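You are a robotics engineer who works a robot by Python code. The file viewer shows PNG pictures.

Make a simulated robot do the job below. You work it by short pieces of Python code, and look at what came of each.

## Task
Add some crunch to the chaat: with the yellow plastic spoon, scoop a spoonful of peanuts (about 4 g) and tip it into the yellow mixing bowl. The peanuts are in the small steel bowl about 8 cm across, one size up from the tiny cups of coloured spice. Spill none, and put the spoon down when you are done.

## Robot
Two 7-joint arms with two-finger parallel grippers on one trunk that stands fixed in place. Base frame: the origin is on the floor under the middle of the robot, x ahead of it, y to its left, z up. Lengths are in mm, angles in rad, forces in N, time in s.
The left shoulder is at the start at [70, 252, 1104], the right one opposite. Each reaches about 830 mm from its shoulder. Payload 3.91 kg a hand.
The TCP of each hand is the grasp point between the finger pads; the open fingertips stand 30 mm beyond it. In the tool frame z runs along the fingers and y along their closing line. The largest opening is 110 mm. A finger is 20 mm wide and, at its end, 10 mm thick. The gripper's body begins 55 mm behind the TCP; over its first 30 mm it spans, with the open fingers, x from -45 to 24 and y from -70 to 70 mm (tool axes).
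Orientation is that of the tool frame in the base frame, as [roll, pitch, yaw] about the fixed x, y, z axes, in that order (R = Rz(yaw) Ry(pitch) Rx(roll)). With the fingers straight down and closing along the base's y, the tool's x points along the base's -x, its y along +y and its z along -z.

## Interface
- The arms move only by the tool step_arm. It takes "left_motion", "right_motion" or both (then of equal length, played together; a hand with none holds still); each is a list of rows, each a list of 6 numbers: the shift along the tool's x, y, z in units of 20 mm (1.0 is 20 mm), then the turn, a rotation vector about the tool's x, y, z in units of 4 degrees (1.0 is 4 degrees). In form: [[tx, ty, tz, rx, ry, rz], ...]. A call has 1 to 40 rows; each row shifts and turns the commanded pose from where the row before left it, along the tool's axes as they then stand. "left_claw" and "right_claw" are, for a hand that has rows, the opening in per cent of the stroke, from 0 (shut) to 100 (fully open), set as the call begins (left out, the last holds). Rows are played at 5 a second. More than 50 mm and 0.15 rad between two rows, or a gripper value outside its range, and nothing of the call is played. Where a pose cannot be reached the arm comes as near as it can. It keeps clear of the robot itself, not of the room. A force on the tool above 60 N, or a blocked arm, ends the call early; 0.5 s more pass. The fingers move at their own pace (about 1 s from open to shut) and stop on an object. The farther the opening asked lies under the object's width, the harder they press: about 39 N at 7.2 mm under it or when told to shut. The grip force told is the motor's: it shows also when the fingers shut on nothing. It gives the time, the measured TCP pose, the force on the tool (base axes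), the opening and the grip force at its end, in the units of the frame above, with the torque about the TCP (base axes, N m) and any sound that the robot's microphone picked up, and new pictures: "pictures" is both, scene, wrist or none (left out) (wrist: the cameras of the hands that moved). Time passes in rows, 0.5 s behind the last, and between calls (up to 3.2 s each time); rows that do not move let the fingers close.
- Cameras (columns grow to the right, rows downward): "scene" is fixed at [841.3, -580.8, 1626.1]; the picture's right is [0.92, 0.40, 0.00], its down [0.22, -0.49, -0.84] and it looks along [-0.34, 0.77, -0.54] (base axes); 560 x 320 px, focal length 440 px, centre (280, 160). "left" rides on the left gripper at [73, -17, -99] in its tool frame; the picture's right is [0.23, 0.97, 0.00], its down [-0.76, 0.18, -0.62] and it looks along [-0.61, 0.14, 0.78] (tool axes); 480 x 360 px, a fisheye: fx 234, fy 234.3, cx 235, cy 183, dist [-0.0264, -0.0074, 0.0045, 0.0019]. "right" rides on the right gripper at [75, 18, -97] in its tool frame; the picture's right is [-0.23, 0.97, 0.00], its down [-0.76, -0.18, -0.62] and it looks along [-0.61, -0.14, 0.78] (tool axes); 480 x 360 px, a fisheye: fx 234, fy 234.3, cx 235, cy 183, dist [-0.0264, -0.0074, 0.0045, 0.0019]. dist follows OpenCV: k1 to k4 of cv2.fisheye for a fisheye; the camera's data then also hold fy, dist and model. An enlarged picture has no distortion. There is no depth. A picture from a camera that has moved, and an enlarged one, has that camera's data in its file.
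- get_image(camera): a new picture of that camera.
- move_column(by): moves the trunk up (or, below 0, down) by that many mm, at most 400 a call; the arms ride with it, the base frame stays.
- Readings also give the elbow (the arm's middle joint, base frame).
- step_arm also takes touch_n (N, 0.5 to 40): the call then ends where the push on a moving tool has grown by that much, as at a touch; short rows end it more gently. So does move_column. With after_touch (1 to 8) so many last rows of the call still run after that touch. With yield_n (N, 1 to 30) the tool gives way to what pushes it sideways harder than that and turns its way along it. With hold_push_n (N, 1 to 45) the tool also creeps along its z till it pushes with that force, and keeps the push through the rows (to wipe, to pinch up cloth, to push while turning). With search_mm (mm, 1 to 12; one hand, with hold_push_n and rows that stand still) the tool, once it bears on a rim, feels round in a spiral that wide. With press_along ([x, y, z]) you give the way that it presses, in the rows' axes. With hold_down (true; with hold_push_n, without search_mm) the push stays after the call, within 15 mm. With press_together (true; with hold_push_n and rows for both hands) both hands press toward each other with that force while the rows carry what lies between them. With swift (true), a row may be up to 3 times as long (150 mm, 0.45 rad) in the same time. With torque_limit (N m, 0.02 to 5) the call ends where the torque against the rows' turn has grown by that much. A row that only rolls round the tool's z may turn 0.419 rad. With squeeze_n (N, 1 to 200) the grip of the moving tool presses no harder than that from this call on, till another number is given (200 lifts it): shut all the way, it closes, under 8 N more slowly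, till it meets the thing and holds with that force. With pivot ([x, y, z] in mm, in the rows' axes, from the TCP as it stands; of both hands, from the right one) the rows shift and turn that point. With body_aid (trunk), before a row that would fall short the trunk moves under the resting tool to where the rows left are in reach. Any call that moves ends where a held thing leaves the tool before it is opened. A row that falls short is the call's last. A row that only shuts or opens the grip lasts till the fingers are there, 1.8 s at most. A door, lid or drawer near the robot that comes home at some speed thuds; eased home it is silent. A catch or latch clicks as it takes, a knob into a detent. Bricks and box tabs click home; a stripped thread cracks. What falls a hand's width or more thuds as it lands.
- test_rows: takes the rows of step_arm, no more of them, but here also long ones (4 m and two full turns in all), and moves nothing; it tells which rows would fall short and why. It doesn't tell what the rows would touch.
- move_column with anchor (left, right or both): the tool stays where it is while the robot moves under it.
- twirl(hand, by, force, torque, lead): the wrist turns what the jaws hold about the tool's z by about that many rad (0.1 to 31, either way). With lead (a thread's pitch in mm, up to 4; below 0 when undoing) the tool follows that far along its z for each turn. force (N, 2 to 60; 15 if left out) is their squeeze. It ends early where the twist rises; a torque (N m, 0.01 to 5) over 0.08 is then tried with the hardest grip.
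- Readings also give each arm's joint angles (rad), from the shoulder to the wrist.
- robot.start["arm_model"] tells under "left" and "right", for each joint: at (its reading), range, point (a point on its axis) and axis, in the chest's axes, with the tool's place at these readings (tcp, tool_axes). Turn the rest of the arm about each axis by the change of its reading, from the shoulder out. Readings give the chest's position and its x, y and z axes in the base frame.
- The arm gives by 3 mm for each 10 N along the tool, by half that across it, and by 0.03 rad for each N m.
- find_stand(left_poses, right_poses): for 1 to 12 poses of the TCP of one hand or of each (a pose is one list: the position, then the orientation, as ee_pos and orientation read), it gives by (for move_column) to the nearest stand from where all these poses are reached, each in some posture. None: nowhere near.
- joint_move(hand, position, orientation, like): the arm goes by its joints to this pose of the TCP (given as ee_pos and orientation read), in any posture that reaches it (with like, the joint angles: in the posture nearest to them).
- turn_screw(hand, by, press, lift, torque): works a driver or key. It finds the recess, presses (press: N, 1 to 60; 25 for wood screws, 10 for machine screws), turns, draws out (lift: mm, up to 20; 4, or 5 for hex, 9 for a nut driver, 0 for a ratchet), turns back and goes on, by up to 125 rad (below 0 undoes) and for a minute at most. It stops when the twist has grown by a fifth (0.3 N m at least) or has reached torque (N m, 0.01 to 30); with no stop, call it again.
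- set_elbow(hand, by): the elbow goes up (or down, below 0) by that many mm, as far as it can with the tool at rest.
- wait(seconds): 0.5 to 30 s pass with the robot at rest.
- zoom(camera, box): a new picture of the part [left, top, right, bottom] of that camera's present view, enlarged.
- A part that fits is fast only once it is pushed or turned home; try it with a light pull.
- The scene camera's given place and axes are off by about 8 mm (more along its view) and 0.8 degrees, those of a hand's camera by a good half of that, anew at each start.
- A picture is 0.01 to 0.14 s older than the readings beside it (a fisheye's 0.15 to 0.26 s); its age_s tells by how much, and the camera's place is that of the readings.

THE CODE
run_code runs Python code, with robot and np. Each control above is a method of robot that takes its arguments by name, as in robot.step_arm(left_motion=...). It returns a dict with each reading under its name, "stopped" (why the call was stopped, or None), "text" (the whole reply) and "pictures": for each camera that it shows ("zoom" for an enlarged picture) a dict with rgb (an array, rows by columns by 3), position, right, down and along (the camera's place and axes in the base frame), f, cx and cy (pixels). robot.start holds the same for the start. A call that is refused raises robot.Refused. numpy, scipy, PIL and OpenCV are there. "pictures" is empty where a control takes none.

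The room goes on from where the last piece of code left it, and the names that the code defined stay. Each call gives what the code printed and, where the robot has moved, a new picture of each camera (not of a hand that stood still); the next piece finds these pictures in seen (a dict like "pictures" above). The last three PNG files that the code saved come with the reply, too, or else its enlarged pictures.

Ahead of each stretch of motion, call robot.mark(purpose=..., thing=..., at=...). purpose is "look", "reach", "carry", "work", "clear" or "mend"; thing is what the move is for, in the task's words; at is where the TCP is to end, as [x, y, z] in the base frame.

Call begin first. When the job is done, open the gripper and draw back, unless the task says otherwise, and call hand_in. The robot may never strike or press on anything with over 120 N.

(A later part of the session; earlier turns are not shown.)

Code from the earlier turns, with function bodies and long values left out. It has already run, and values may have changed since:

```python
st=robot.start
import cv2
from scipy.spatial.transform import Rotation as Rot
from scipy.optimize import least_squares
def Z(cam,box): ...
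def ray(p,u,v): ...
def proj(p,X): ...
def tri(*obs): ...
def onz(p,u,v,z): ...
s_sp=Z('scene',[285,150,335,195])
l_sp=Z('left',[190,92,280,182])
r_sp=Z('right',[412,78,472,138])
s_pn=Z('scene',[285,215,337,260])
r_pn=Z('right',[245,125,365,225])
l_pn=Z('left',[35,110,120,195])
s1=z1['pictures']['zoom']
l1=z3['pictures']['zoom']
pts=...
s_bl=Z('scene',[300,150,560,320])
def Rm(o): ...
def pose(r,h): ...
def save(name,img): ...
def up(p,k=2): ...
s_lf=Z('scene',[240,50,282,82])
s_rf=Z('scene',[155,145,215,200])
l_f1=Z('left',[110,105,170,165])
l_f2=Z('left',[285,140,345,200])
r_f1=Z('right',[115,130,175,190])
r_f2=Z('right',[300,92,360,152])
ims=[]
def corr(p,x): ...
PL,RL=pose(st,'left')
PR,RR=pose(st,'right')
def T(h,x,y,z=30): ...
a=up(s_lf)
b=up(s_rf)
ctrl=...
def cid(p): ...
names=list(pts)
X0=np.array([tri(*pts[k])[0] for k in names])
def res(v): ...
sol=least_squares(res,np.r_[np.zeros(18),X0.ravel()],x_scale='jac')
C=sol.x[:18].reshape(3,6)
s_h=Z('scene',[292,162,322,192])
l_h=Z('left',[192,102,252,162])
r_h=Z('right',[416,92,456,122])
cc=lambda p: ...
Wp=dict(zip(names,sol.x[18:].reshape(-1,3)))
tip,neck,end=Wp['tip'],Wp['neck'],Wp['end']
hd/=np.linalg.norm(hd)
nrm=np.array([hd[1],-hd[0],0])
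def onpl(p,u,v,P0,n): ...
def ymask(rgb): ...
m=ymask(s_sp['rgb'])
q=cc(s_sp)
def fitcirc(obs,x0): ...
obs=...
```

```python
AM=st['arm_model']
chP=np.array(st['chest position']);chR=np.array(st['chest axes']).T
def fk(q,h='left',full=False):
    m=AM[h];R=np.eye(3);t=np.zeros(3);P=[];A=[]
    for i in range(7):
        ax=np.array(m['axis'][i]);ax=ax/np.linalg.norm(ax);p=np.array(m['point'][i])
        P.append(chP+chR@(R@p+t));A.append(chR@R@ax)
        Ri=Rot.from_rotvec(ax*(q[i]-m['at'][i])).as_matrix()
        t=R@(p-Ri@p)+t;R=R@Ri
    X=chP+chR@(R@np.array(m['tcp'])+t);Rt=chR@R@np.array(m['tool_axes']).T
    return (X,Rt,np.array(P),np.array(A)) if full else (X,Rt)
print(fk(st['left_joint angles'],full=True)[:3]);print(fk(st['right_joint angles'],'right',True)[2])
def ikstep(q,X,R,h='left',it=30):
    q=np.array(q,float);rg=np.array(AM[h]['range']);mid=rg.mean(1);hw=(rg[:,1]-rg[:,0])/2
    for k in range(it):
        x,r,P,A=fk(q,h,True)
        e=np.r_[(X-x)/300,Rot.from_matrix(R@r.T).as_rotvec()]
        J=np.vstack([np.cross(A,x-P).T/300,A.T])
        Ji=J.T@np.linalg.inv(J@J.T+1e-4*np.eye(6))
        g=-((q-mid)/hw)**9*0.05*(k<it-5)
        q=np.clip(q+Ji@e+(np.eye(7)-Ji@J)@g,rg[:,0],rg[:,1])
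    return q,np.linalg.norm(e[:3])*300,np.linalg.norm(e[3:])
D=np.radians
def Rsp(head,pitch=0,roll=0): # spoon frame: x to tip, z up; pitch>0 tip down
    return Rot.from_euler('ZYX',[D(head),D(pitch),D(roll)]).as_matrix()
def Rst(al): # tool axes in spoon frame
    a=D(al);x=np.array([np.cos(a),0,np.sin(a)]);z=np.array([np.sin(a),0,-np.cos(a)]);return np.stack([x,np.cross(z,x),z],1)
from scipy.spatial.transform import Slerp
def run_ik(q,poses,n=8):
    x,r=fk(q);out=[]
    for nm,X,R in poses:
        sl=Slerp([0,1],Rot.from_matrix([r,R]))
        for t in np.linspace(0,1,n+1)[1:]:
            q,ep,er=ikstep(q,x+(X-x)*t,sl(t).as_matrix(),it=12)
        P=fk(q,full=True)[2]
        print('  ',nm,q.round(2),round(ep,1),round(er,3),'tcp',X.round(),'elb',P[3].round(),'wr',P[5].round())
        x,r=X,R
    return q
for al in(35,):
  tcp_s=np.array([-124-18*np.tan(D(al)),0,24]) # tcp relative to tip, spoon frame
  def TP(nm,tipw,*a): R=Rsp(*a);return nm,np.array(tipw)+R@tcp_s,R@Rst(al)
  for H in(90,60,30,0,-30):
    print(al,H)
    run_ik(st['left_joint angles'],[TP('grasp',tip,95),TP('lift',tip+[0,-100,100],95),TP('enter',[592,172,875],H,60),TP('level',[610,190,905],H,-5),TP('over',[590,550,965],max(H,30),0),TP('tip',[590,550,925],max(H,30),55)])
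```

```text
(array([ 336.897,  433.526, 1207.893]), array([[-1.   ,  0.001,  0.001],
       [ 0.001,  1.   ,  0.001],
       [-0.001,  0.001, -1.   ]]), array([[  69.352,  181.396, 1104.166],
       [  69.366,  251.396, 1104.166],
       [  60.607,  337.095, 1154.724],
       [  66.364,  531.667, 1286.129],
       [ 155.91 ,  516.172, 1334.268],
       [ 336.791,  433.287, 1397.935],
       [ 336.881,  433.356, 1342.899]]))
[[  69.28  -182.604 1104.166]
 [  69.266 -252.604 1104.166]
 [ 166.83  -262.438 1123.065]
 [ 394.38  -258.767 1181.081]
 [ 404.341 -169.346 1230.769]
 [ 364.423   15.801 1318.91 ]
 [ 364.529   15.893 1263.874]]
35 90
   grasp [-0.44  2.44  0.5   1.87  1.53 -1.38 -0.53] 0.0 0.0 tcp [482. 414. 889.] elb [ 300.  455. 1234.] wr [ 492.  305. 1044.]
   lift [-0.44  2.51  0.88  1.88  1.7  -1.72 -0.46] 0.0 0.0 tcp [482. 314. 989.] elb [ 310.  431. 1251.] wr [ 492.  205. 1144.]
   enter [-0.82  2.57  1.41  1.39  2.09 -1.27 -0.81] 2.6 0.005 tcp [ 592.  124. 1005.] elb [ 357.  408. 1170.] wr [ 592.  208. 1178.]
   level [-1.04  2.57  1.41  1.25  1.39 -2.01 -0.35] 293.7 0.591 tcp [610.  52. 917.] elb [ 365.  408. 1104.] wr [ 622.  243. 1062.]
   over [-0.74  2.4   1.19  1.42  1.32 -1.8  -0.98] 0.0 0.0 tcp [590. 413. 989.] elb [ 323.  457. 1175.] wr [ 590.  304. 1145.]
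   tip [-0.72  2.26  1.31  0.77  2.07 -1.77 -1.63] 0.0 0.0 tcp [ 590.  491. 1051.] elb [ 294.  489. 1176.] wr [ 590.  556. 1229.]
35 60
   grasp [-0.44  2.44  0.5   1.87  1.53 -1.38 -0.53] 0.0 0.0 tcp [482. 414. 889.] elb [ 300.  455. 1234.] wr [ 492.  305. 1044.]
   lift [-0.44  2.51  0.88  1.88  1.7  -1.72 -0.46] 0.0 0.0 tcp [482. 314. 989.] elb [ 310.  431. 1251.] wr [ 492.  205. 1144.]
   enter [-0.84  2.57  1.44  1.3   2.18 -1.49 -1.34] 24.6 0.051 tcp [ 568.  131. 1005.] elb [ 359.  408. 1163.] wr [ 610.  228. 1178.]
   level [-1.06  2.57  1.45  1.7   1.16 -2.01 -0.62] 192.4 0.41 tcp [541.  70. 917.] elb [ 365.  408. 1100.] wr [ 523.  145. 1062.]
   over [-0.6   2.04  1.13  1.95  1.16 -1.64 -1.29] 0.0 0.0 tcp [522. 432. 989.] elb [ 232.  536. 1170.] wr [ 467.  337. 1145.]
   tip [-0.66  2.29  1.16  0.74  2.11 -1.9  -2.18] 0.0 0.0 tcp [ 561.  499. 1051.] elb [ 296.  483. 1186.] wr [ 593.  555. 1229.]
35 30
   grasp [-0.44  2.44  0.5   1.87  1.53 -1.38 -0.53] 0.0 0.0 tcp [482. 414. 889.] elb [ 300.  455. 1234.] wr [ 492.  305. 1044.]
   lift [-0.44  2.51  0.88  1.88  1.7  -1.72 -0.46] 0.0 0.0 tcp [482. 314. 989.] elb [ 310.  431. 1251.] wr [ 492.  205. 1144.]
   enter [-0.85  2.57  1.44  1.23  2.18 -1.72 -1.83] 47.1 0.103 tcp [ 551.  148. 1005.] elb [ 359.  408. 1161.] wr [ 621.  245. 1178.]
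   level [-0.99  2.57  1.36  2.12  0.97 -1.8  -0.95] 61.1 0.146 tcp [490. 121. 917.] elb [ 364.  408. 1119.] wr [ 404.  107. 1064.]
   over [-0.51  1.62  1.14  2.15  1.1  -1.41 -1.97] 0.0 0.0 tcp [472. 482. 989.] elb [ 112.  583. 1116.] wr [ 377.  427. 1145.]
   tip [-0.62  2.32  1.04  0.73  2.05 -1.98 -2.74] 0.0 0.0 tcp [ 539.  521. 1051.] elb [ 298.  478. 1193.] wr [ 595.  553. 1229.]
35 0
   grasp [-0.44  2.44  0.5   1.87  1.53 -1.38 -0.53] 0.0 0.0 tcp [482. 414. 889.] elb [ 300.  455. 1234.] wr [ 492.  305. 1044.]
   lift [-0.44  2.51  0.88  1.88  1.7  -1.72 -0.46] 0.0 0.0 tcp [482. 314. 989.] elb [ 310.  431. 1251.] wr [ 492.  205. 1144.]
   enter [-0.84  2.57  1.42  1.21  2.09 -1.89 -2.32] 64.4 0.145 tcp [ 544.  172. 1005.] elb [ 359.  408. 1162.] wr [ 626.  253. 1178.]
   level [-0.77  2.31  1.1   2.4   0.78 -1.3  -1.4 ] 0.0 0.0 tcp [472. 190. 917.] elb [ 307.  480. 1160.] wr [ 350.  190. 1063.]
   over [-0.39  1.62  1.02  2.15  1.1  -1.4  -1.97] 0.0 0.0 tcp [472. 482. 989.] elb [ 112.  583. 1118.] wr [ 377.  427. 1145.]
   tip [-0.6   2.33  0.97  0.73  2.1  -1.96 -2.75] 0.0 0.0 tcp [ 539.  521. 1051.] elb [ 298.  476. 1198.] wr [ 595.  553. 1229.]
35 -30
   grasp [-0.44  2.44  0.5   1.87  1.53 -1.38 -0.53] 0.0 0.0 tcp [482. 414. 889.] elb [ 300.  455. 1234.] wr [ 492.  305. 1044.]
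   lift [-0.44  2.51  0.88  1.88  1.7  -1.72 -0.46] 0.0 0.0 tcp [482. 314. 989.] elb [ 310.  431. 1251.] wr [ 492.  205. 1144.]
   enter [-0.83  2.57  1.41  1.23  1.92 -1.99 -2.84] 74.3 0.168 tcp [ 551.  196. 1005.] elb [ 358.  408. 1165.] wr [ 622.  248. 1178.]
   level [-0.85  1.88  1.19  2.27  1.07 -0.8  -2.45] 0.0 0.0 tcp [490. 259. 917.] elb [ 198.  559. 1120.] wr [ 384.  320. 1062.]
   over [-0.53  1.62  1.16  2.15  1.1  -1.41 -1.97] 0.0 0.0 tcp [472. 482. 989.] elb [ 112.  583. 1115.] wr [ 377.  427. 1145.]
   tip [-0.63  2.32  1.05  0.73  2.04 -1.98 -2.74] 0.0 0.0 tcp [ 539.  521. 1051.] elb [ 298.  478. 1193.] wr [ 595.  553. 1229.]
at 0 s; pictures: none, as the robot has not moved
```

```python
def rows_of(P,R,poses):
    out=[]
    for X,Q in poses:
        out.append(list(R.T@(X-P)/20)+list(Rot.from_matrix(R.T@Q).as_rotvec()/D(4)));P,R=X,Q
    return [[float(a) for a in r] for r in out]
for al in(35,45):
  tcp_s=np.array([-124-18*np.tan(D(al)),0,24])
  for H in(60,30,0,-30,-60):
    ps=[TP('grasp',tip,95),TP('lift',tip+[0,-100,100],95),TP('enter',[592,172,875],H,60),TP('level',[610,190,905],H,-5),TP('over',[600,540,965],max(H,20),0),TP('tip',[600,540,945],max(H,20),20,-70)]
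    r=robot.test_rows(left_motion=rows_of(PL,RL,[p[1:] for p in ps]))
    print(al,H,r['text'])
print(r)
```

```text
35 60 left hand would fall short: row 3, 4, 5 (row 3: joint 2 at its end (1 is at the shoulder); short by 24.0 mm and 0.14 rad; another posture of the arm reaches the last pose; with body_aid the robot looks for a place from which the rows are in reach)
35 30 left hand would fall short: row 3, 4, 5 (row 3: joint 2 at its end (1 is at the shoulder); short by 34.0 mm and 0.279 rad; another posture of the arm reaches the last pose; with body_aid the robot looks for a place from which the rows are in reach)
35 0 left hand would fall short: row 3, 4 (row 3: joint 2 at its end (1 is at the shoulder); short by 38.0 mm and 0.454 rad; another posture of the arm reaches the last pose; with body_aid the robot looks for a place from which the rows are in reach)
35 -30 left hand would fall short: row 3, 4 (row 3: joint 2, 6 at its end (1 is at the shoulder); short by 38.0 mm and 0.611 rad; another posture of the arm reaches the last pose; with body_aid the robot looks for a place from which the rows are in reach)
35 -60 left hand would fall short: row 3, 4, 5 (row 3: joint 2, 6 at its end (1 is at the shoulder); short by 41.0 mm and 0.838 rad; another posture of the arm reaches the last pose; with body_aid the robot looks for a place from which the rows are in reach)
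45 60 left hand would fall short: row 3, 4, 5 (row 3: joint 2 at its end (1 is at the shoulder); short by 56.0 mm and 0.332 rad; another posture of the arm reaches the last pose; with body_aid the robot looks for a place from which the rows are in reach)
45 30 left hand would fall short: row 3, 4, 5 (row 3: joint 2 at its end (1 is at the shoulder); short by 36.0 mm and 0.314 rad; another posture of the arm reaches the last pose; with body_aid the robot looks for a place from which the rows are in reach)
45 0 left hand would fall short: row 3 (row 3: joint 2 at its end (1 is at the shoulder); short by 23.0 mm and 0.279 rad; another posture of the arm reaches the last pose; with body_aid the robot looks for a place from which the rows are in reach)
45 -30 left hand would fall short: row 3 (row 3: joint 2 at its end (1 is at the shoulder); short by 18.0 mm and 0.297 rad; another posture of the arm reaches the last pose; with body_aid the robot looks for a place from which the rows are in reach)
45 -60 left hand would fall short: row 3, 4, 5 (row 3: joint 2, 7 at its end (1 is at the shoulder); short by 16.0 mm and 0.314 rad; another posture of the arm reaches the last pose; with body_aid the robot looks for a place from which the rows are in reach)
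{'stopped': None, 'text': 'left hand would fall short: row 3, 4, 5 (row 3: joint 2, 7 at its end (1 is at the shoulder); short by 16.0 mm and 0.314 rad; another posture of the arm reaches the last pose; with body_aid the robot looks for a place from which the rows are in reach)', 'left hand would fall short': 'row 3, 4, 5 (row 3: joint 2, 7 at its end (1 is at the shoulder); short by 16.0 mm and 0.314 rad; another posture of the arm reaches the last pose; with body_aid the robot looks for a place from which the rows are in reach)', 'pictures': {}}
at 0 s; pictures: scene
```

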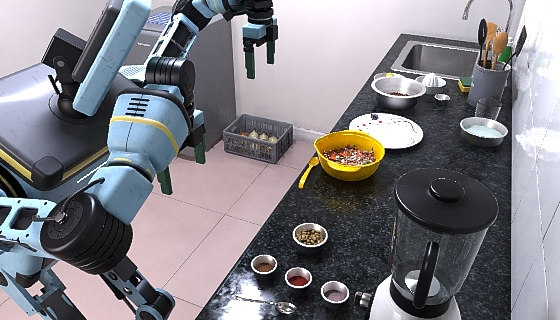

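```python
def rv(ax,a):
    K=np.array([[0,-ax[2],ax[1]],[ax[2],0,-ax[0]],[-ax[1],ax[0],0]]);return np.eye(3)+np.sin(a)*K+(1-np.cos(a))*K@K
_AM={h:dict(ax=[np.array(a)/np.linalg.norm(a) for a in AM[h]['axis']],p=[np.array(p) for p in AM[h]['point']]) for h in AM}
def fk(q,h='left',full=False):
    m=AM[h];R=np.eye(3);t=np.zeros(3);P=[];A=[]
    for i in range(7):
        ax=_AM[h]['ax'][i];p=_AM[h]['p'][i]
        P.append(chP+chR@(R@p+t));A.append(chR@R@ax)
        Ri=rv(ax,q[i]-m['at'][i]);t=R@(p-Ri@p)+t;R=R@Ri
    X=chP+chR@(R@np.array(m['tcp'])+t);Rt=chR@R@np.array(m['tool_axes']).T
    return (X,Rt,np.array(P),np.array(A)) if full else (X,Rt)
rng=np.random.default_rng(0)
def allsol(X,R,h='left',n=80):
    rg=np.array(AM[h]['range']);S=[]
    for i in range(n):
        q=rng.uniform(rg[:,0],rg[:,1])
        for k in range(40):
            x,r,P,A=fk(q,h,True)
            e=np.r_[(X-x)/300,Rot.from_matrix(R@r.T).as_rotvec()]
            if np.linalg.norm(e)<1e-3:
                S.append((P[3],q,np.min(np.minimum(q-rg[:,0],rg[:,1]-q))));break
            J=np.vstack([np.cross(A,x-P).T/300,A.T]);dq=J.T@np.linalg.solve(J@J.T+1e-3*np.eye(6),e)
            q=np.clip(q+dq*min(1,.7/np.abs(dq).max()),rg[:,0],rg[:,1])
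    return S
def show(nm,X,R,h='left'):
    S=allsol(X,R,h);print(nm,X.round(),'wrist',(X-190*R[:,2]).round(),len(S))
    for sg in(-1,1):
        s=sorted([a for a in S if a[1][5]*sg>0],key=lambda a:a[0][2]);last=-1e9
        for e,q,m in s:
            if e[2]-last>45: print('    ',e.round(),q.round(2),round(m,2));last=e[2]
al=45;tcp_s=np.array([-124-18*np.tan(D(al)),0,24])
for p in[TP('grasp',tip,95),TP('enter',[592,172,875],0,60),TP('level',[610,172,905],0,-5),TP('over',[600,540,965],30,0)]:show(*p)
```

```text
grasp [483. 408. 889.] wrist [ 494.  275. 1023.] 23
     [258. 227. 830.] [ 1.03 -0.09  0.14  1.85 -1.09 -2.01 -2.24] 0.0
     [ 296.  497. 1105.] [-1.02  2.23  1.27  1.85  1.11 -1.98 -0.57] 0.02
     [ 306.  483. 1150.] [ 2.35  0.84 -2.17  1.85  1.25 -1.83 -0.5 ] 0.18
     [ 320.  444. 1213.] [-0.55  2.48  0.6   1.85  1.44 -1.57 -0.44] 0.09
     [258. 227. 830.] [ 1.03 -0.09  0.14  1.85  2.05  2.01  0.9 ] 0.0
     [ 304.  486. 1142.] [-0.83  2.28  1.02  1.85 -1.91  1.85  2.63] 0.15
     [ 315.  461. 1191.] [-0.63  2.4   0.72  1.85 -1.77  1.67  2.68] 0.16
enter [ 542.  172. 1010.] wrist [ 591.  172. 1194.] 16
     [ 378.  380. 1112.] [ 2.08  0.48 -1.29  1.36  1.73 -2.01 -2.19] 0.0
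     [ 357.  371. 1226.] [ 2.53  0.45 -2.03  1.36  2.2  -1.61 -2.36] 0.4
     [ 378.  380. 1112.] [ 2.08  0.48 -1.29  1.36 -1.41  2.01  0.95] 0.0
     [ 371.  385. 1158.] [ 2.26  0.5  -1.58  1.36 -1.23  1.84  0.91] 0.17
     [ 362.  379. 1204.] [ 2.44  0.48 -1.88  1.36 -1.04  1.68  0.83] 0.32
     [ 340.  326. 1286.] [ 2.75  0.28 -2.45  1.36 -0.6   1.41  0.58] 0.11
level [466. 172. 917.] wrist [ 321.  172. 1039.] 39
     [155. 222. 783.] [ 0.69 -0.06 -0.3   2.46 -0.24 -1.79 -3.  ] 0.0
     [218. 377. 833.] [ 0.93  0.44 -0.61  2.46  0.07 -1.84 -2.39] 0.05
     [ 299.  480. 1023.] [ 1.73  0.84 -1.47  2.46  0.42 -1.64 -1.62] 0.05
     [ 313.  479. 1075.] [ 1.99  0.84 -1.73  2.46  0.47 -1.56 -1.45] 0.05
     [ 323.  468. 1127.] [-0.92  2.35  1.16  2.46  0.51 -1.48 -1.29] 0.05
     [ 332.  429. 1210.] [-0.6   2.52  0.82  2.46  0.55 -1.32 -1.02] 0.05
     [129. 122. 802.] [ 0.61 -0.38 -0.16  2.46  2.75  1.68 -0.2 ] 0.02
     [276. 465. 952.] [ 1.4   0.77 -1.12  2.46 -2.81  1.73  1.29] 0.05
     [ 301.  480. 1026.] [ 1.75  0.84 -1.49  2.46 -2.72  1.64  1.54] 0.05
     [ 327.  458. 1154.] [ 2.33  0.75 -2.1   2.46 -2.61  1.43  1.93] 0.05
     [ 332.  430. 1208.] [-0.61  2.51  0.82  2.46 -2.6   1.32  2.11] 0.05
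over [477. 469. 989.] wrist [ 361.  402. 1123.] 44
     [319. 208. 886.] [ 1.3  -0.19  0.7   2.26 -0.49 -1.9   2.58] 0.11
     [ 124.  570. 1018.] [ 0.78  1.28 -0.04  2.26  0.76 -1.6  -2.05] 0.25
     [ 115.  580. 1067.] [ 0.88  1.44 -0.23  2.26  0.82 -1.48 -1.93] 0.25
     [ 111.  583. 1113.] [ 2.65  1.53 -2.09  2.26  0.87 -1.37 -1.82] 0.25
     [ 110.  578. 1161.] [ 0.33  1.75  0.16  2.26  0.9  -1.24 -1.72] 0.25
     [ 135.  512. 1303.] [ 0.34  2.25 -0.14  2.26  0.91 -0.81 -1.33] 0.25
     [ 161.  454. 1353.] [ 0.27  2.51 -0.24  2.26  0.8  -0.6  -1.05] 0.06
     [288. 274. 852.] [ 1.15  0.02  0.54  2.26  2.86  2.   -0.29] 0.0
     [149. 531. 940.] [ 0.8   0.99  0.1   2.26 -2.54  1.8   0.85] 0.21
     [ 115.  580. 1066.] [ 0.88  1.43 -0.23  2.26 -2.32  1.49  1.21] 0.25
     [ 111.  583. 1112.] [-0.59  1.61  1.16  2.26 -2.27  1.37  1.32] 0.25
     [ 319.  155. 1304.] [ 2.82 -0.36  2.25  2.26  2.25  0.74 -1.77] 0.04
     [ 169.  439. 1362.] [ 0.25  2.57 -0.27  2.26 -2.39  0.55  2.18] 0.0
at 0 s; pictures: none, as the robot has not moved
```

```python
al=38;tcp_s=np.array([-124-18*np.tan(D(al)),0,24])
_,Xg,Rg=TP('grasp',tip,95);print(Xg)
Xpre=Xg+[0,-30,105]
q0=np.array(st['left_joint angles'])
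S=[s for s in allsol(Xpre,Rg,n=300) if s[1][5]<0 and s[1][1]<1.57 and s[1][4]>0]
S.sort(key=lambda a:a[0][2])
for e,q,m in S[::2]:print(e.round(),q.round(2),round(m,2))
qb=max(S,key=lambda a:a[2])[1]
for t in np.linspace(0,1,11):
    x,r,P,A=fk(q0+(qb-q0)*t,full=True);print(round(t,1),x.round(),r[:,2].round(2),'elb',P[3].round(),'dev',np.linalg.norm(x-(PL+(Xpre-PL)*t)).round())
for H in(0,-20):
  run_ik(qb,[TP('grasp',tip,95),TP('lift',tip+[-10,-60,60],90),TP('mid',[590,300,960],40,15),TP('above',[580,172,920],H,55),TP('enter',[592,172,875],H,60),TP('level',[620,172,905],H,-8),TP('over',[610,530,965],0,-5),TP('tip',[590,530,925],0,55),TP('back',tip+[-10,-60,80],90),TP('put',tip,95)])
```

```text
[482.267 412.378 888.589]
[ 287.  494. 1176.] [ 2.45  0.9  -1.92  1.89  1.4  -2.01 -0.61] 0.0
[ 281.  455. 1264.] [ 2.82  0.71 -2.45  1.89  1.63 -1.67 -0.59] 0.12
[ 279.  437. 1286.] [ 2.89  0.64 -2.57  1.89  1.7  -1.57 -0.6 ] 0.0
[ 279.  437. 1286.] [ 2.89  0.64 -2.57  1.89  1.7  -1.57 -0.6 ] 0.0
0.0 [ 337.  434. 1208.] [ 0.  0. -1.] elb [  66.  532. 1286.] dev 2.0
0.1 [ 330.  478. 1162.] [ 0.01 -0.12 -0.99] elb [  48.  557. 1237.] dev 59.0
0.2 [ 335.  495. 1108.] [-0.01 -0.23 -0.97] elb [  49.  575. 1186.] dev 97.0
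0.3 [ 353.  486. 1054.] [-0.04 -0.31 -0.95] elb [  69.  583. 1141.] dev 116.0
0.4 [ 377.  457. 1009.] [-0.1  -0.34 -0.93] elb [ 104.  584. 1109.] dev 123.0
0.5 [403. 416. 977.] [-0.16 -0.31 -0.94] elb [ 148.  576. 1093.] dev 124.0
0.6 [425. 375. 957.] [-0.21 -0.22 -0.95] elb [ 195.  561. 1097.] dev 126.0
0.7 [442. 345. 947.] [-0.22 -0.06 -0.97] elb [ 237.  540. 1119.] dev 123.0
0.8 [456. 334. 946.] [-0.19  0.15 -0.97] elb [ 268.  515. 1158.] dev 108.0
0.9 [470. 346. 960.] [-0.13  0.39 -0.91] elb [ 284.  486. 1208.] dev 69.0
1.0 [482. 382. 994.] [-0.05  0.61 -0.79] elb [ 281.  455. 1264.] dev 0.0
   grasp [ 2.39  0.9  -2.18  1.86  1.3  -1.73 -0.55] 0.0 0.0 tcp [482. 412. 889.] elb [ 290.  497. 1157.] wr [ 492.  296. 1038.]
   lift [ 2.5   0.84 -2.11  2.02  1.43 -1.85 -0.48] 0.0 0.0 tcp [460. 352. 949.] elb [ 297.  481. 1188.] wr [ 460.  235. 1098.]
   mid [ 2.55  0.73 -1.83  2.04  1.52 -1.62 -1.18] 0.0 0.0 tcp [ 493.  218. 1019.] elb [ 312.  452. 1216.] wr [ 436.  171. 1194.]
   above [ 2.41  0.51 -1.71  1.4   2.08 -1.83 -2.22] 0.0 0.0 tcp [ 520.  172. 1047.] elb [ 359.  389. 1199.] wr [ 576.  172. 1229.]
   enter [ 2.37  0.43 -1.83  1.23  2.13 -1.81 -2.35] 0.0 0.0 tcp [ 544.  172. 1007.] elb [ 373.  364. 1186.] wr [ 615.  172. 1183.]
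   level [ 2.27  0.77 -2.01  2.39  0.61 -1.38 -1.32] 0.0 0.0 tcp [480. 172. 910.] elb [ 324.  464. 1139.] wr [ 343.  172. 1041.]
   over [ 2.39  1.76 -1.79  2.03  1.32 -0.95 -2.8 ] 0.0 0.0 tcp [470. 530. 977.] elb [  38.  584. 1087.] wr [ 341.  530. 1116.]
   tip [ 2.45  0.91 -1.81  0.91  1.71 -2.01 -3.  ] 5.7 0.157 tcp [ 530.  530. 1052.] elb [ 284.  497. 1178.] wr [ 586.  530. 1234.]
   back [ 2.49  0.86 -2.02  2.02  1.43 -1.92 -0.51] 0.0 0.0 tcp [460. 352. 969.] elb [ 293.  486. 1185.] wr [ 460.  235. 1118.]
   put [ 2.36  0.91 -2.14  1.86  1.28 -1.76 -0.56] 0.0 0.0 tcp [482. 412. 889.] elb [ 289.  499. 1150.] wr [ 492.  296. 1038.]
   grasp [ 2.39  0.9  -2.18  1.86  1.3  -1.73 -0.55] 0.0 0.0 tcp [482. 412. 889.] elb [ 290.  497. 1157.] wr [ 492.  296. 1038.]
   lift [ 2.5   0.84 -2.11  2.02  1.43 -1.85 -0.48] 0.0 0.0 tcp [460. 352. 949.] elb [ 297.  481. 1188.] wr [ 460.  235. 1098.]
   mid [ 2.55  0.73 -1.83  2.04  1.52 -1.62 -1.18] 0.0 0.0 tcp [ 493.  218. 1019.] elb [ 312.  452. 1216.] wr [ 436.  171. 1194.]
   above [ 2.44  0.51 -1.75  1.4   2.02 -1.88 -2.59] 0.0 0.0 tcp [ 524.  192. 1047.] elb [ 357.  389. 1204.] wr [ 576.  173. 1229.]
   enter [ 2.39  0.41 -1.87  1.24  2.06 -1.86 -2.7 ] 0.0 0.0 tcp [ 547.  189. 1007.] elb [ 374.  358. 1192.] wr [ 613.  164. 1183.]
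   level [ 2.15  1.14 -1.88  2.37  0.65 -0.96 -1.93] 0.0 0.0 tcp [488. 220. 910.] elb [ 235.  542. 1105.] wr [ 360.  267. 1041.]
   over [ 2.26  1.76 -1.68  2.03  1.33 -0.92 -2.8 ] 0.0 0.0 tcp [470. 530. 977.] elb [  37.  584. 1095.] wr [ 341.  530. 1116.]
   tip [ 2.43  0.91 -1.79  0.91  1.7  -2.01 -3.  ] 7.4 0.158 tcp [ 530.  530. 1052.] elb [ 285.  497. 1176.] wr [ 586.  531. 1234.]
   back [ 2.48  0.86 -2.02  2.02  1.43 -1.93 -0.51] 0.0 0.0 tcp [460. 352. 969.] elb [ 293.  486. 1184.] wr [ 460.  235. 1118.]
   put [ 2.36  0.91 -2.14  1.86  1.28 -1.76 -0.56] 0.0 0.0 tcp [482. 412. 889.] elb [ 289.  499. 1150.] wr [ 492.  296. 1038.]
at 0 s; pictures: none, as the robot has not moved
```

```python
best=[]
for tilt,Xp in((15,[460,420,1020]),(20,[465,410,1010]),(25,[470,400,1010]),(20,[450,420,1040])):
    Xp=np.array(Xp,float);Rp=Rsp(88)@Rst(tilt)
    for j1 in(1.9,2.1,2.3,2.5):
        q,ep,er=ikstep([j1,1.0,-j1+.45,1.9,1.4,-1.8,-.7],Xp,Rp,it=6)
        xs=np.array([fk(q0+(q-q0)*t)[0] for t in np.linspace(0,1,21)])
        u=(Xp-PL)/np.linalg.norm(Xp-PL);dev=np.linalg.norm(np.cross(xs-PL,u),axis=1).max()
        print(tilt,Xp,q.round(2),round(ep,1),round(er,3),'dev',dev.round(),'minz',xs[:,2].min().round(),'elb',fk(q,full=True)[2][3].round())
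```

```text
15 [ 460.  420. 1020.] [ 2.14  1.19 -1.33  1.91  1.47 -2.   -0.94] 0.0 0.0 dev 112.0 minz 1013.0 elb [ 221.  549. 1120.]
15 [ 460.  420. 1020.] [ 2.31  1.2  -1.54  1.91  1.52 -1.93 -0.93] 0.0 0.0 dev 111.0 minz 1010.0 elb [ 215.  550. 1138.]
15 [ 460.  420. 1020.] [ 2.47  1.19 -1.74  1.91  1.56 -1.87 -0.93] 0.0 0.0 dev 111.0 minz 1007.0 elb [ 211.  549. 1157.]
15 [ 460.  420. 1020.] [ 2.64  1.17 -1.94  1.91  1.6  -1.8  -0.93] 0.0 0.0 dev 109.0 minz 1004.0 elb [ 207.  548. 1176.]
20 [ 465.  410. 1010.] [ 2.15  1.14 -1.39  1.93  1.41 -2.01 -0.89] 2.3 0.012 dev 117.0 minz 1000.0 elb [ 235.  541. 1120.]
20 [ 465.  410. 1010.] [ 2.3   1.15 -1.57  1.93  1.45 -1.95 -0.88] 0.0 0.0 dev 116.0 minz 998.0 elb [ 230.  542. 1139.]
20 [ 465.  410. 1010.] [ 2.46  1.14 -1.77  1.93  1.5  -1.88 -0.87] 0.0 0.0 dev 115.0 minz 995.0 elb [ 226.  541. 1159.]
20 [ 465.  410. 1010.] [ 2.61  1.12 -1.96  1.93  1.55 -1.81 -0.87] 0.0 0.0 dev 111.0 minz 992.0 elb [ 222.  539. 1180.]
25 [ 470.  400. 1010.] [ 2.2   1.09 -1.47  1.94  1.37 -2.01 -0.84] 8.6 0.045 dev 121.0 minz 995.0 elb [ 250.  532. 1128.]
25 [ 470.  400. 1010.] [ 2.3   1.09 -1.6   1.94  1.41 -2.   -0.83] 0.0 0.0 dev 122.0 minz 993.0 elb [ 247.  532. 1142.]
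25 [ 470.  400. 1010.] [ 2.46  1.08 -1.79  1.94  1.46 -1.92 -0.82] 0.0 0.0 dev 120.0 minz 990.0 elb [ 243.  531. 1164.]
25 [ 470.  400. 1010.] [ 2.6   1.05 -1.98  1.94  1.51 -1.84 -0.81] 0.0 0.0 dev 116.0 minz 987.0 elb [ 239.  527. 1187.]
20 [ 450.  420. 1040.] [ 2.24  1.18 -1.41  1.95  1.47 -2.01 -0.91] 12.0 0.063 dev 110.0 minz 1024.0 elb [ 222.  547. 1134.]
20 [ 450.  420. 1040.] [ 2.36  1.18 -1.55  1.95  1.5  -2.01 -0.9 ] 1.9 0.01 dev 113.0 minz 1023.0 elb [ 218.  548. 1147.]
20 [ 450.  420. 1040.] [ 2.52  1.18 -1.75  1.95  1.54 -1.95 -0.9 ] 0.0 0.0 dev 113.0 minz 1020.0 elb [ 212.  547. 1165.]
20 [ 450.  420. 1040.] [ 2.68  1.16 -1.94  1.95  1.58 -1.88 -0.9 ] 0.0 0.0 dev 110.0 minz 1016.0 elb [ 207.  545. 1185.]
at 0 s; pictures: none, as the robot has not moved
```

```python
def eul(R): return [float(a) for a in Rot.from_matrix(R).as_euler('xyz')]
robot.mark(purpose='reach',thing='yellow plastic spoon',at=[482,412,889])
Xp=np.array([465,410,1010.]);Rp=Rsp(90)@Rst(20)
r1=robot.joint_move(hand='left',position=Xp.tolist(),orientation=eul(Rp),like=[2.55,1.13,-1.88,1.93,1.53,-1.84,-0.85])
print(r1['text'])
```

```text
time_s: 4.7
left_ee_pos: [465.6, 410.1, 1010.3]
left_orientation: [3.141, -0.35, 1.572]
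left_ft_force: [-0.5, 0.8, -0.8]
left_moment: [0.01, 0.02, -0.02]
left_width: 110.2
left_grip_force: 0.1
left_joint angles: [2.555, 1.122, -1.894, 1.932, 1.536, -1.841, -0.829]
left_elbow: [226.3, 541.2, 1171.5]
right_ee_pos: [364.9, 16.2, 1128.4]
right_orientation: [3.141, 0.001, 3.14]
right_ft_force: [-0.2, -0.1, -0.4]
right_moment: [0.0, 0.0, 0.02]
right_width: 110.1
right_grip_force: 0.2
right_joint angles: [2.274, 0.098, -1.094, 1.766, -1.264, 2.005, -1.356]
right_elbow: [397.4, -257.7, 1182.3]
trunk travel left (down, up): [-369.0, 146.0]
chest position: [51.9, -0.6, 1114.2]
chest axes: [[0.8709, 0.0, -0.4915], [0.0, 1.0, 0.0], [0.4915, 0.0, 0.8709]]
at 5 s; pictures: scene, left
```

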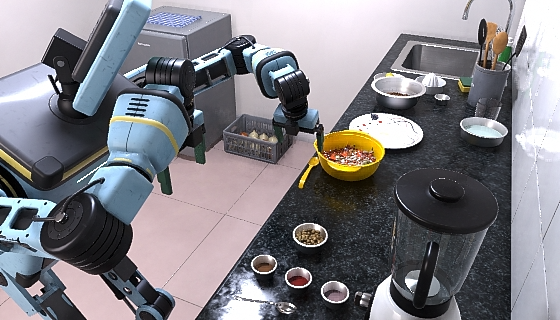

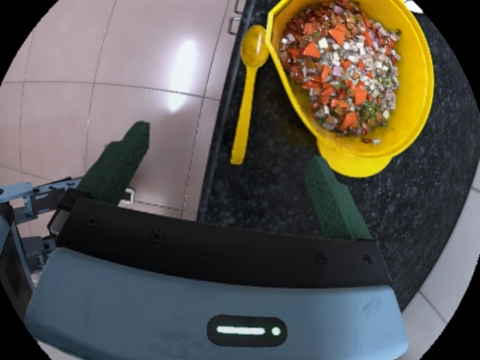

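```python
v1=seen['left'];l2_all=Z('left',[170,20,320,170]);l2_b=Z('left',[225,18,285,78]);l2_e=Z('left',[210,110,270,170])
s_f2=Z('scene',[265,110,335,165])
for nm,p,c in(('a',l2_b,1),('b',l2_e,1)):
    q=up(corr(p,C[c]));im=q['rgb'].copy()
    for W in(tip,neck,end):
        uv=proj(q,W)[0];print(nm,uv.round());cv2.circle(im,tuple(uv.round().astype(int)),4,(255,0,0),1)
    save(nm+'.png',im)
q=up(corr(s_f2,C[0]));im=q['rgb'].copy();P1,R1=pose(r1,'left')
for s in(-1,1):
    c=np.array([[-10,s*55,30],[10,s*55,30],[10,s*65,30],[-10,s*65,30]])@R1.T+P1
    uv=proj(q,c);print(s,uv.round(0).tolist());cv2.polylines(im,[uv.round().astype(np.int32)],True,(255,0,0),1)
save('c.png',im)
print(R1.T@(v1['position']-P1),R1.T@v1['right'],R1.T@v1['along'],l2_b['position'],v1['position'])
```

```text
a [469. 180.]
a [401. 828.]
a [ 236. 1931.]
b [  768. -1726.]
b [ 667. -760.]
b [421. 886.]
-1 [[347.0, 382.0], [377.0, 323.0], [340.0, 315.0], [310.0, 374.0]]
1 [[766.0, 478.0], [794.0, 417.0], [833.0, 425.0], [805.0, 487.0]]
[ 72.558 -18.7   -98.396] [ 0.226  0.974 -0.001] [-0.607  0.141  0.782] [ 446.8  444.5 1127.6] [ 446.8  444.5 1127.6]
at 5 s; pictures: a.png, b.png, c.png
```

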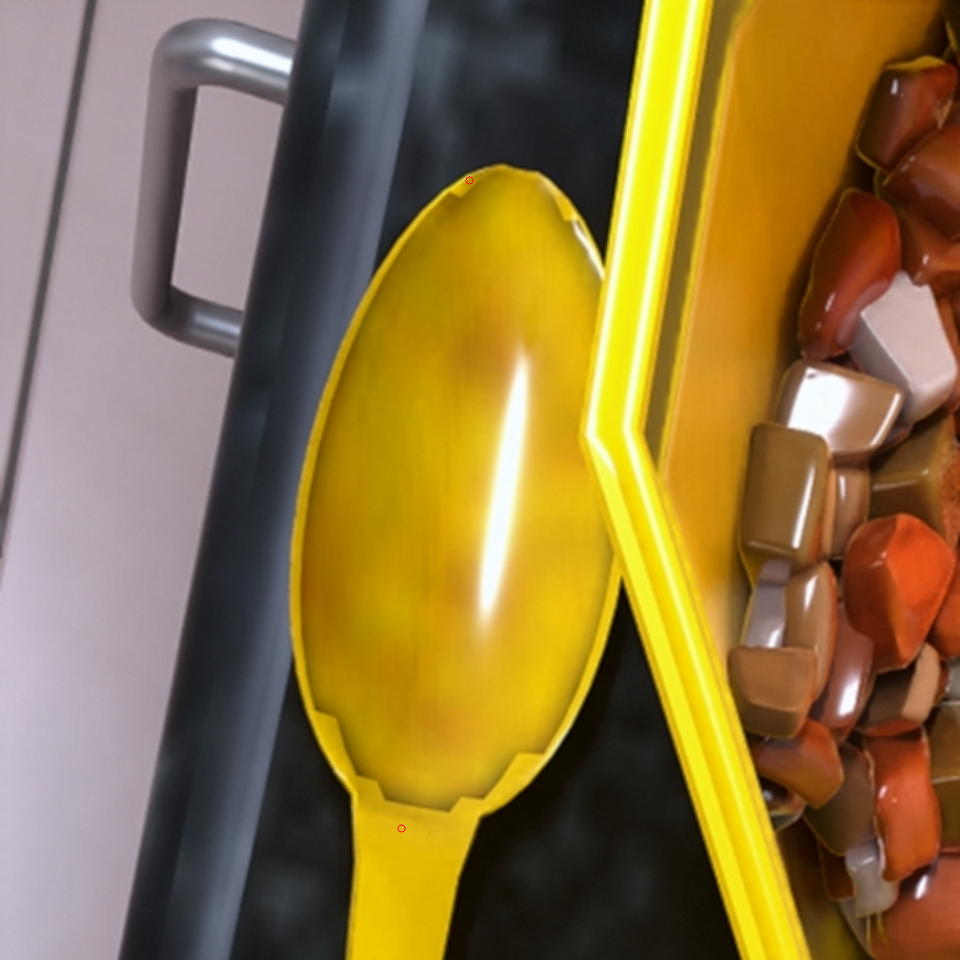

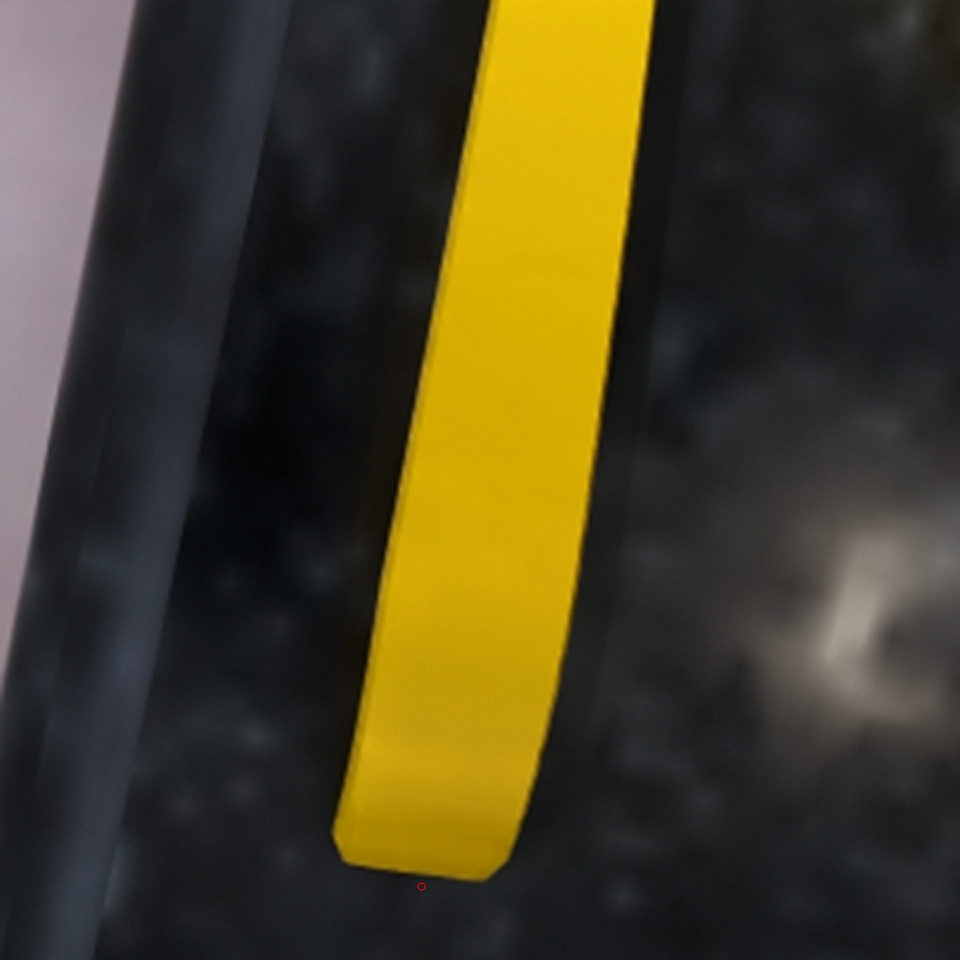

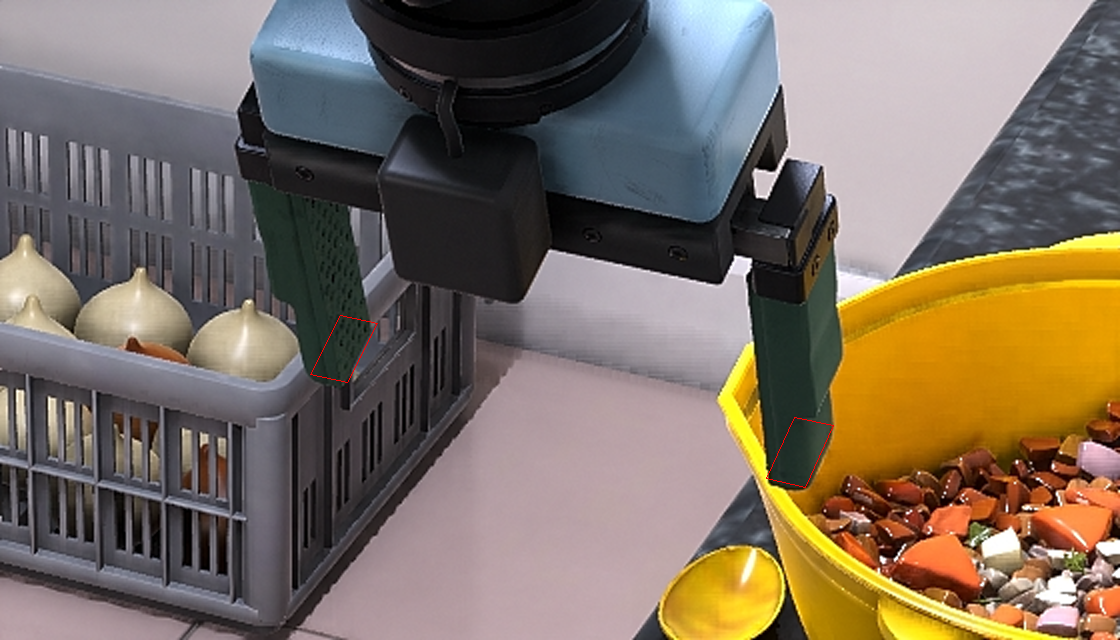

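```python
def cid(p):
    if np.allclose(p['position'],st['pictures']['scene']['position']):return 0
    if np.linalg.norm(p['position']-st['pictures']['right']['position'])<5:return 2
    return 1
pts['tip']=[(s_sp,324,49),(l_sp,434,262),(r_sp,383,385),(l2_b,251.5,82.5)]
pts['neck'].append((l2_b,208,405));pts['end'].append((l2_e,207,436));pts['spout'].append((l2_b,294,220))
a=up(s_f2)
ctrl+=[(0,a,P1+R1@[-10,-55,30],349,384),(0,a,P1+R1@[-10,55,30],767,481),(0,a,P1+R1@[-10,65,30],806,490)]
def bundle():
    global C,names,Wp,sol
    names=list(pts);X0=np.array([tri(*pts[k])[0] for k in names])
    sol=least_squares(res,np.r_[np.zeros(18),X0.ravel()],x_scale='jac')
    C=sol.x[:18].reshape(3,6);print(C,sol.cost);Wp=dict(zip(names,sol.x[18:].reshape(-1,3)))
    cov=np.linalg.inv(sol.jac.T@sol.jac);sd=np.sqrt(np.diag(cov))[18:].reshape(-1,3)
    for k,s in zip(names,sd): print(k,Wp[k].round(1),s.round(1),tri(*[(cc(p),u,v) for p,u,v in pts[k]])[1])
bundle()
# counter height by photo-consistency of the granite between two left views and the scene view
def ortho(p,x0,x1,y0,y1,z,s=2):
    xs,ys=np.meshgrid(np.arange(x0,x1,1/s),np.arange(y1,y0,-1/s))
    uv=proj(p,np.stack([xs.ravel(),ys.ravel(),np.full(xs.size,z)],1)).astype(np.float32)-0.5
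    return cv2.remap(np.ascontiguousarray(p['rgb']),uv[:,0].reshape(xs.shape),uv[:,1].reshape(xs.shape),cv2.INTER_LINEAR)
def hp(im):
    g=im.astype(np.float32).mean(2);return cv2.GaussianBlur(g,(0,0),1.5)-cv2.GaussianBlur(g,(0,0),8)
for z in range(848,868,2):
    A=[hp(ortho(cc(p),500,545,370,400,z)) for p in(l_sp,l2_all,s_sp)]
    print(z,[round(np.corrcoef(A[i].ravel(),A[j].ravel())[0,1],2) for i,j in((0,1),(0,2),(1,2))])
```

```text
[[ 1.486  6.072 -4.054 -0.004 -0.002 -0.007]
 [ 2.273  0.554 -1.665  0.001 -0.008  0.002]
 [ 0.998  6.566  5.944 -0.01  -0.002  0.   ]] 50.41618141389501
tip [470.7 550.  865.3] [0.7 1.3 1.7] [1.2, 2.0, 2.8, 2.0]
neck [476.8 496.  868.4] [0.7 1.  1.5] [1.2, 1.1, 2.2, 1.3]
end [485.  381.  860.6] [0.7 0.7 1.3] [0.7, 0.9, 1.1, 1.8]
brown [529.5  44.6 888.6] [1.1 0.9 1.4] [0.5, 0.4, 0.2]
red [614.   39.7 888.3] [1.2 0.9 1.4] [0.6, 0.6, 0.6]
steelend [501.9 -45.2 861.4] [1.3 1.3 1.6] [0.4, 0.4]
steeltip [638.8 -24.6 868.1] [1.4 1.3 1.7] [0.6, 0.6]
spout [474.5 514.1 936. ] [0.7 1.1 1.5] [0.9, 4.6, 5.2]
848 [np.float64(-0.01), np.float64(-0.01), np.float64(0.07)]
850 [np.float64(0.02), np.float64(-0.05), np.float64(0.22)]
852 [np.float64(0.05), np.float64(0.0), np.float64(0.05)]
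854 [np.float64(0.08), np.float64(-0.01), np.float64(-0.19)]
856 [np.float64(0.1), np.float64(-0.08), np.float64(-0.02)]
858 [np.float64(0.13), np.float64(0.37), np.float64(0.18)]
860 [np.float64(0.13), np.float64(0.73), np.float64(0.02)]
862 [np.float64(0.1), np.float64(-0.03), np.float64(-0.08)]
864 [np.float64(0.06), np.float64(0.03), np.float64(0.01)]
866 [np.float64(0.03), np.float64(-0.07), np.float64(-0.14)]
at 5 s; pictures: none, as the robot has not moved
```

```python
pts.pop('spout');bundle()
def boxat(p,W,h):
    u,v=proj(cc(p),W)[0];H_,W_=p['rgb'].shape[:2]
    return [int(max(0,u-h)),int(max(0,v-h)),int(min(W_,u+h)),int(min(H_,v+h))]
def tie(name,x,y,views,z=859,hw=14,thr=0.5):
    ref=Z('scene',boxat(st['pictures']['scene'],[x,y,z],26))
    T_=hp(ortho(cc(ref),x-hw,x+hw+.1,y-hw-.1,y+hw,z));o=[(ref,*proj(cc(ref),[x,y,z])[0])];msg=[]
    for p in views:
        uv=proj(cc(p),[x,y,z])[0]
        if not(10<uv[0]<p['rgb'].shape[1]-10 and 10<uv[1]<p['rgb'].shape[0]-10):continue
        I=hp(ortho(cc(p),x-hw-7,x+hw+7.1,y-hw-7.1,y+hw+7,z))
        M=cv2.resize(cv2.matchTemplate(I,T_,cv2.TM_CCOEFF_NORMED),None,fx=5,fy=5,interpolation=cv2.INTER_CUBIC)
        _,mx,_,(i,j)=cv2.minMaxLoc(M);dx=((i-2)/5-14)/2;dy=-((j-2)/5-14)/2
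        msg.append((cid(p),round(mx,2),round(dx,1),round(dy,1)))
        if mx>thr:o.append((p,*proj(cc(p),[x+dx,y+dy,z])[0]))
    print(name,x,y,msg)
    if len(o)>1:pts[name]=o
rp=st['pictures']['right']
for i,(x,y) in enumerate([(520,380),(520,345),(485,340),(560,360),(500,300),(530,280),(515,420),(700,400),(760,450)]):
    vs=[l_sp,l_f1,Z('left',boxat(v1,[x,y,859],40))]
    if y<400: vs.append(Z('right',boxat(rp,[x,y,859],30)))
    tie('g%d'%i,x,y,vs)
for i,(x,y) in enumerate([(490,100),(530,115),(490,180),(570,95),(500,0)]):
    tie('h%d'%i,x,y,[l_pn,Z('right',boxat(rp,[x,y,859],30))])
bundle()
save('a.png',l2_all['rgb'])
```

```text
[[ 1.301  5.911 -4.359 -0.004 -0.002 -0.008]
 [ 2.403  0.985 -0.999  0.001 -0.006  0.004]
 [ 1.008  6.596  6.291 -0.009 -0.001  0.001]] 22.01945634441092
tip [471.1 550.2 865.5] [0.7 1.3 1.7] [1.1, 1.3, 2.9, 2.0]
neck [477.2 496.2 868.6] [0.7 1.  1.5] [1.4, 1.2, 2.1, 0.6]
end [485.3 381.3 860.6] [0.7 0.7 1.3] [0.8, 0.7, 1.0, 1.3]
brown [529.7  45.2 887.7] [1.1 0.9 1.4] [0.5, 0.3, 0.3]
red [614.2  40.3 887.4] [1.2 0.9 1.4] [0.7, 0.2, 0.5]
steelend [501.9 -44.2 860.2] [1.3 1.3 1.6] [0.6, 0.6]
steeltip [638.9 -23.5 867. ] [1.4 1.3 1.7] [0.7, 0.7]
g0 520 380 [(1, 0.42, 0.2, -0.2), (1, 0.83, -1.2, 0.2), (2, 0.78, 1.9, 1.4)]
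g1 520 345 [(1, 0.98, -1.8, 0.7), (2, 0.99, 1.7, 1.2)]
g2 485 340 [(1, 0.96, -1.7, 1.3), (2, 0.97, 1.5, 1.2)]
g3 560 360 [(1, 0.96, -2.1, -0.2), (2, 0.96, 1.8, 1.2)]
g4 500 300 [(1, 0.98, -0.1, 0.3), (1, 0.88, -2.4, 1.8), (2, 0.98, 1.3, 0.8)]
g5 530 280 [(1, 0.34, 0.3, 0.9), (1, 0.18, 0.1, 6.1), (2, 0.97, 1.2, 0.7)]
g6 515 420 [(1, 0.58, 0.7, -0.0), (1, 0.36, -7.2, -6.2)]
g7 700 400 [(1, 0.57, -1.9, -3.2)]
g8 760 450 [(1, 0.34, 5.3, -5.4)]
h0 490 100 [(1, 0.27, 4.8, -5.3), (2, 0.26, 6.7, -4.8)]
h1 530 115 [(1, 0.94, -0.1, 1.4), (2, 0.94, 0.7, 0.2)]
h2 490 180 [(1, 0.99, 0.2, 1.2), (2, 0.32, -0.1, 0.2)]
h3 570 95 [(1, 0.47, -0.2, 1.7), (2, 0.5, 0.8, 0.3)]
h4 500 0 [(1, 0.44, -0.1, 1.9), (2, 0.47, 0.2, 0.2)]
[[ 1.856  5.963 -4.624 -0.005 -0.003 -0.008]
 [ 2.011  1.548 -2.268  0.004 -0.003  0.003]
 [ 1.201  7.074  6.539 -0.005 -0.001 -0.   ]] 28.04410815551996
tip [470.6 552.  863.7] [0.7 1.1 1.6] [1.3, 1.5, 3.4, 2.9]
neck [476.7 497.5 867.1] [0.7 0.9 1.4] [1.3, 1.3, 1.6, 1.1]
end [484.9 381.9 859.6] [0.7 0.7 1.2] [0.5, 0.5, 0.3, 0.3]
brown [529.2  45.5 886.9] [1.  0.8 1.3] [0.7, 0.1, 0.6]
red [613.8  40.8 886.3] [1.2 0.9 1.4] [0.9, 0.3, 1.0]
steelend [501.6 -43.9 859.6] [1.2 1.2 1.5] [0.6, 0.6]
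steeltip [638.7 -22.9 865.9] [1.4 1.2 1.6] [0.8, 0.8]
g0 [519.7 380.5 858.7] [0.8 0.9 1.3] [0.3, 0.2, 0.4]
g1 [519.5 345.7 858.4] [0.8 0.8 1.2] [0.2, 0.5, 0.5]
g2 [484.4 341.1 858.1] [0.7 0.8 1.2] [0.2, 0.6, 0.6]
g3 [559.4 360.2 858.7] [0.8 0.9 1.3] [0.4, 0.6, 0.4]
g4 [499.3 301.  857.9] [0.7 0.7 1.1] [0.2, 0.2, 1.0, 0.8]
g5 [529.7 280.5 858.3] [0.9 1.4 1.7] [0.1, 0.1]
g6 [514.7 420.8 858.2] [0.9 1.1 1.5] [0.1, 0.1]
g7 [699.8 397.9 859.8] [1.1 1.1 1.4] [0.5, 0.5]
h1 [529.7 115.9 857.6] [1.  0.8 1.3] [0.4, 0.4, 0.4]
h2 [489.6 181.1 857.8] [1.  1.  1.4] [0.3, 0.3]
h3 [569.6  95.5 858.1] [1.2 1.  1.6] [0.0, 0.0]
at 5 s; pictures: a.png
```

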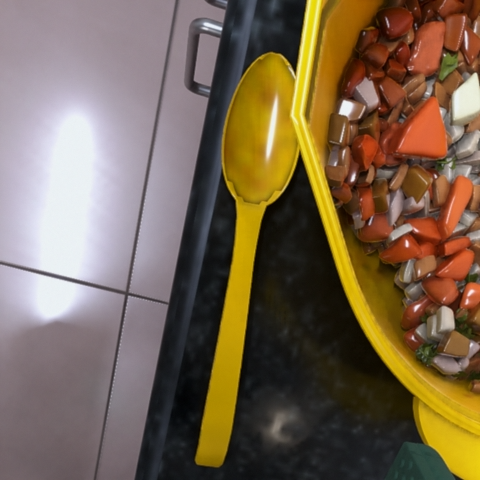

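```python
from scipy.interpolate import CubicSpline,PchipInterpolator
q=cc(l2_all)
A_=np.array([onz(q,209,466,860),onz(q,222,392,873),onz(q,236,300,873),onz(q,251,204,868),onz(q,273,52,866)]);print(A_)
k_=np.polyfit(A_[:,1],A_[:,0],1);HG=90-np.degrees(np.arctan(k_[0]));print(HG,np.polyval(k_,409))
al=38;Rg=Rsp(HG)@Rst(al);Xg=np.array([(np.polyval(k_,409)+482.6)/2,409,890.5])
def ease(t): return t**3*(10-15*t+6*t*t)
def ease2(t): return t*t*(3-2*t)
def bez(Ps,t):
    Ps=[np.array(p,float) for p in Ps]
    while len(Ps)>1:Ps=[a+(b-a)*t for a,b in zip(Ps,Ps[1:])]
    return Ps[0]
cmd=[Xp.copy(),Rp.copy()]
def brief(r):
    P,R=pose(r,'left')
    print('t',r['time_s'],'stop',r['stopped'],'P',P,'err',(P-cmd[0]).round(1),Rot.from_matrix(R@cmd[1].T).as_rotvec().round(3),'F',r['left_ft_force'],'M',r['left_moment'],'w',r['left_width'],r['left_grip_force'],'\n q',r['left_joint angles'],'elb',r['left_elbow'],'chest',r['chest position'])
    ex=[l for l in r['text'].split('\n') if not l.startswith(('left_','right_','time_s','chest','trunk'))]
    if ex:print(ex)
def go(poses,**kw):
    r=robot.step_arm(left_motion=rows_of(cmd[0],cmd[1],poses),**kw)
    if r['stopped']: cmd[0],cmd[1]=pose(r,'left')
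    else: cmd[0],cmd[1]=poses[-1]
    brief(r);return r
n=12;sl=Slerp([0,1],Rot.from_matrix([Rp,Rg]))
ps=[(bez([Xp,Xg+[0,-6,55],Xg],ease2(t)),sl(ease2(min(1,t/0.8))).as_matrix()) for t in np.arange(1,n+1)/n]
t_=robot.test_rows(left_motion=rows_of(*cmd,ps));print(t_['text'])
if 'short' not in t_['text'] or 'no row' in t_['text']:
    robot.mark(purpose='reach',thing='yellow plastic spoon',at=Xg.round().tolist())
    r2=go(ps,left_claw=34)
```

```text
[[485.2 381.9 860. ]
 [481.9 419.9 873. ]
 [479.3 459.4 873. ]
 [477.5 497.8 868. ]
 [473.7 552.  866. ]]
93.74570724298788 483.00290922828174
every row is in reach
t 7.4 stop None P [483.1 408.9 890.3] err [ 0.3 -0.1 -0.2] [-0.004  0.003 -0.002] F [-0.5, 0.0, 0.5] M [0.01, -0.02, 0.01] w 37.6 0.0 
 q [2.313, 0.929, -2.066, 1.874, 1.25, -1.789, -0.579] elb [288.5, 500.2, 1139.2] chest [51.6, 0.0, 1115.0]
["left joints allow a turn about the tool's z of: [2.443, -3.665]"]
at 7 s; pictures: scene, left
```

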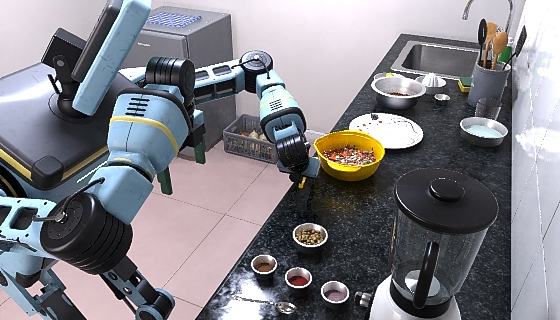

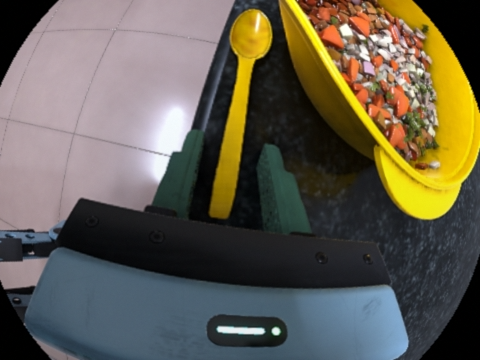

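```python
v2=seen['left'];l3_b=Z('left',[220,4,284,68]);l3_f=Z('left',[170,110,290,230]);s_g=Z('scene',[283,165,327,197])
P2,R2=pose(r2,'left')
def ov(p,polys=(),dots=(),k=2,gam=0.7):
    q=up(cc(p),k);im=np.clip((q['rgb']/255.)**gam*255,0,255).astype(np.uint8).copy()
    for c in polys:cv2.polylines(im,[proj(q,c).round().astype(np.int32)],True,(255,0,0),1)
    for W in dots:cv2.circle(im,tuple(int(a) for a in proj(q,W)[0].round()),4,(0,0,255),1)
    return im
w=r2['left_width']/2
fp=[np.array([[-10,s*w,30],[10,s*w,30],[10,s*(w+10),30],[-10,s*(w+10),30]])@R2.T+P2 for s in(-1,1)]+[np.array([[-10,0,30],[10,0,30],[10,0,10],[-10,0,10]])@R2.T+P2]
dots=[Wp[k] for k in('tip','neck','end')]
save('a.png',ov(l3_b,fp,dots));save('b.png',ov(l3_f,fp,dots));save('c.png',ov(s_g,fp,dots))
print(R2.T@(v2['position']-P2))
```

```text
[ 73.07  -17.535 -98.289]
at 7 s; pictures: a.png, b.png, c.png
```

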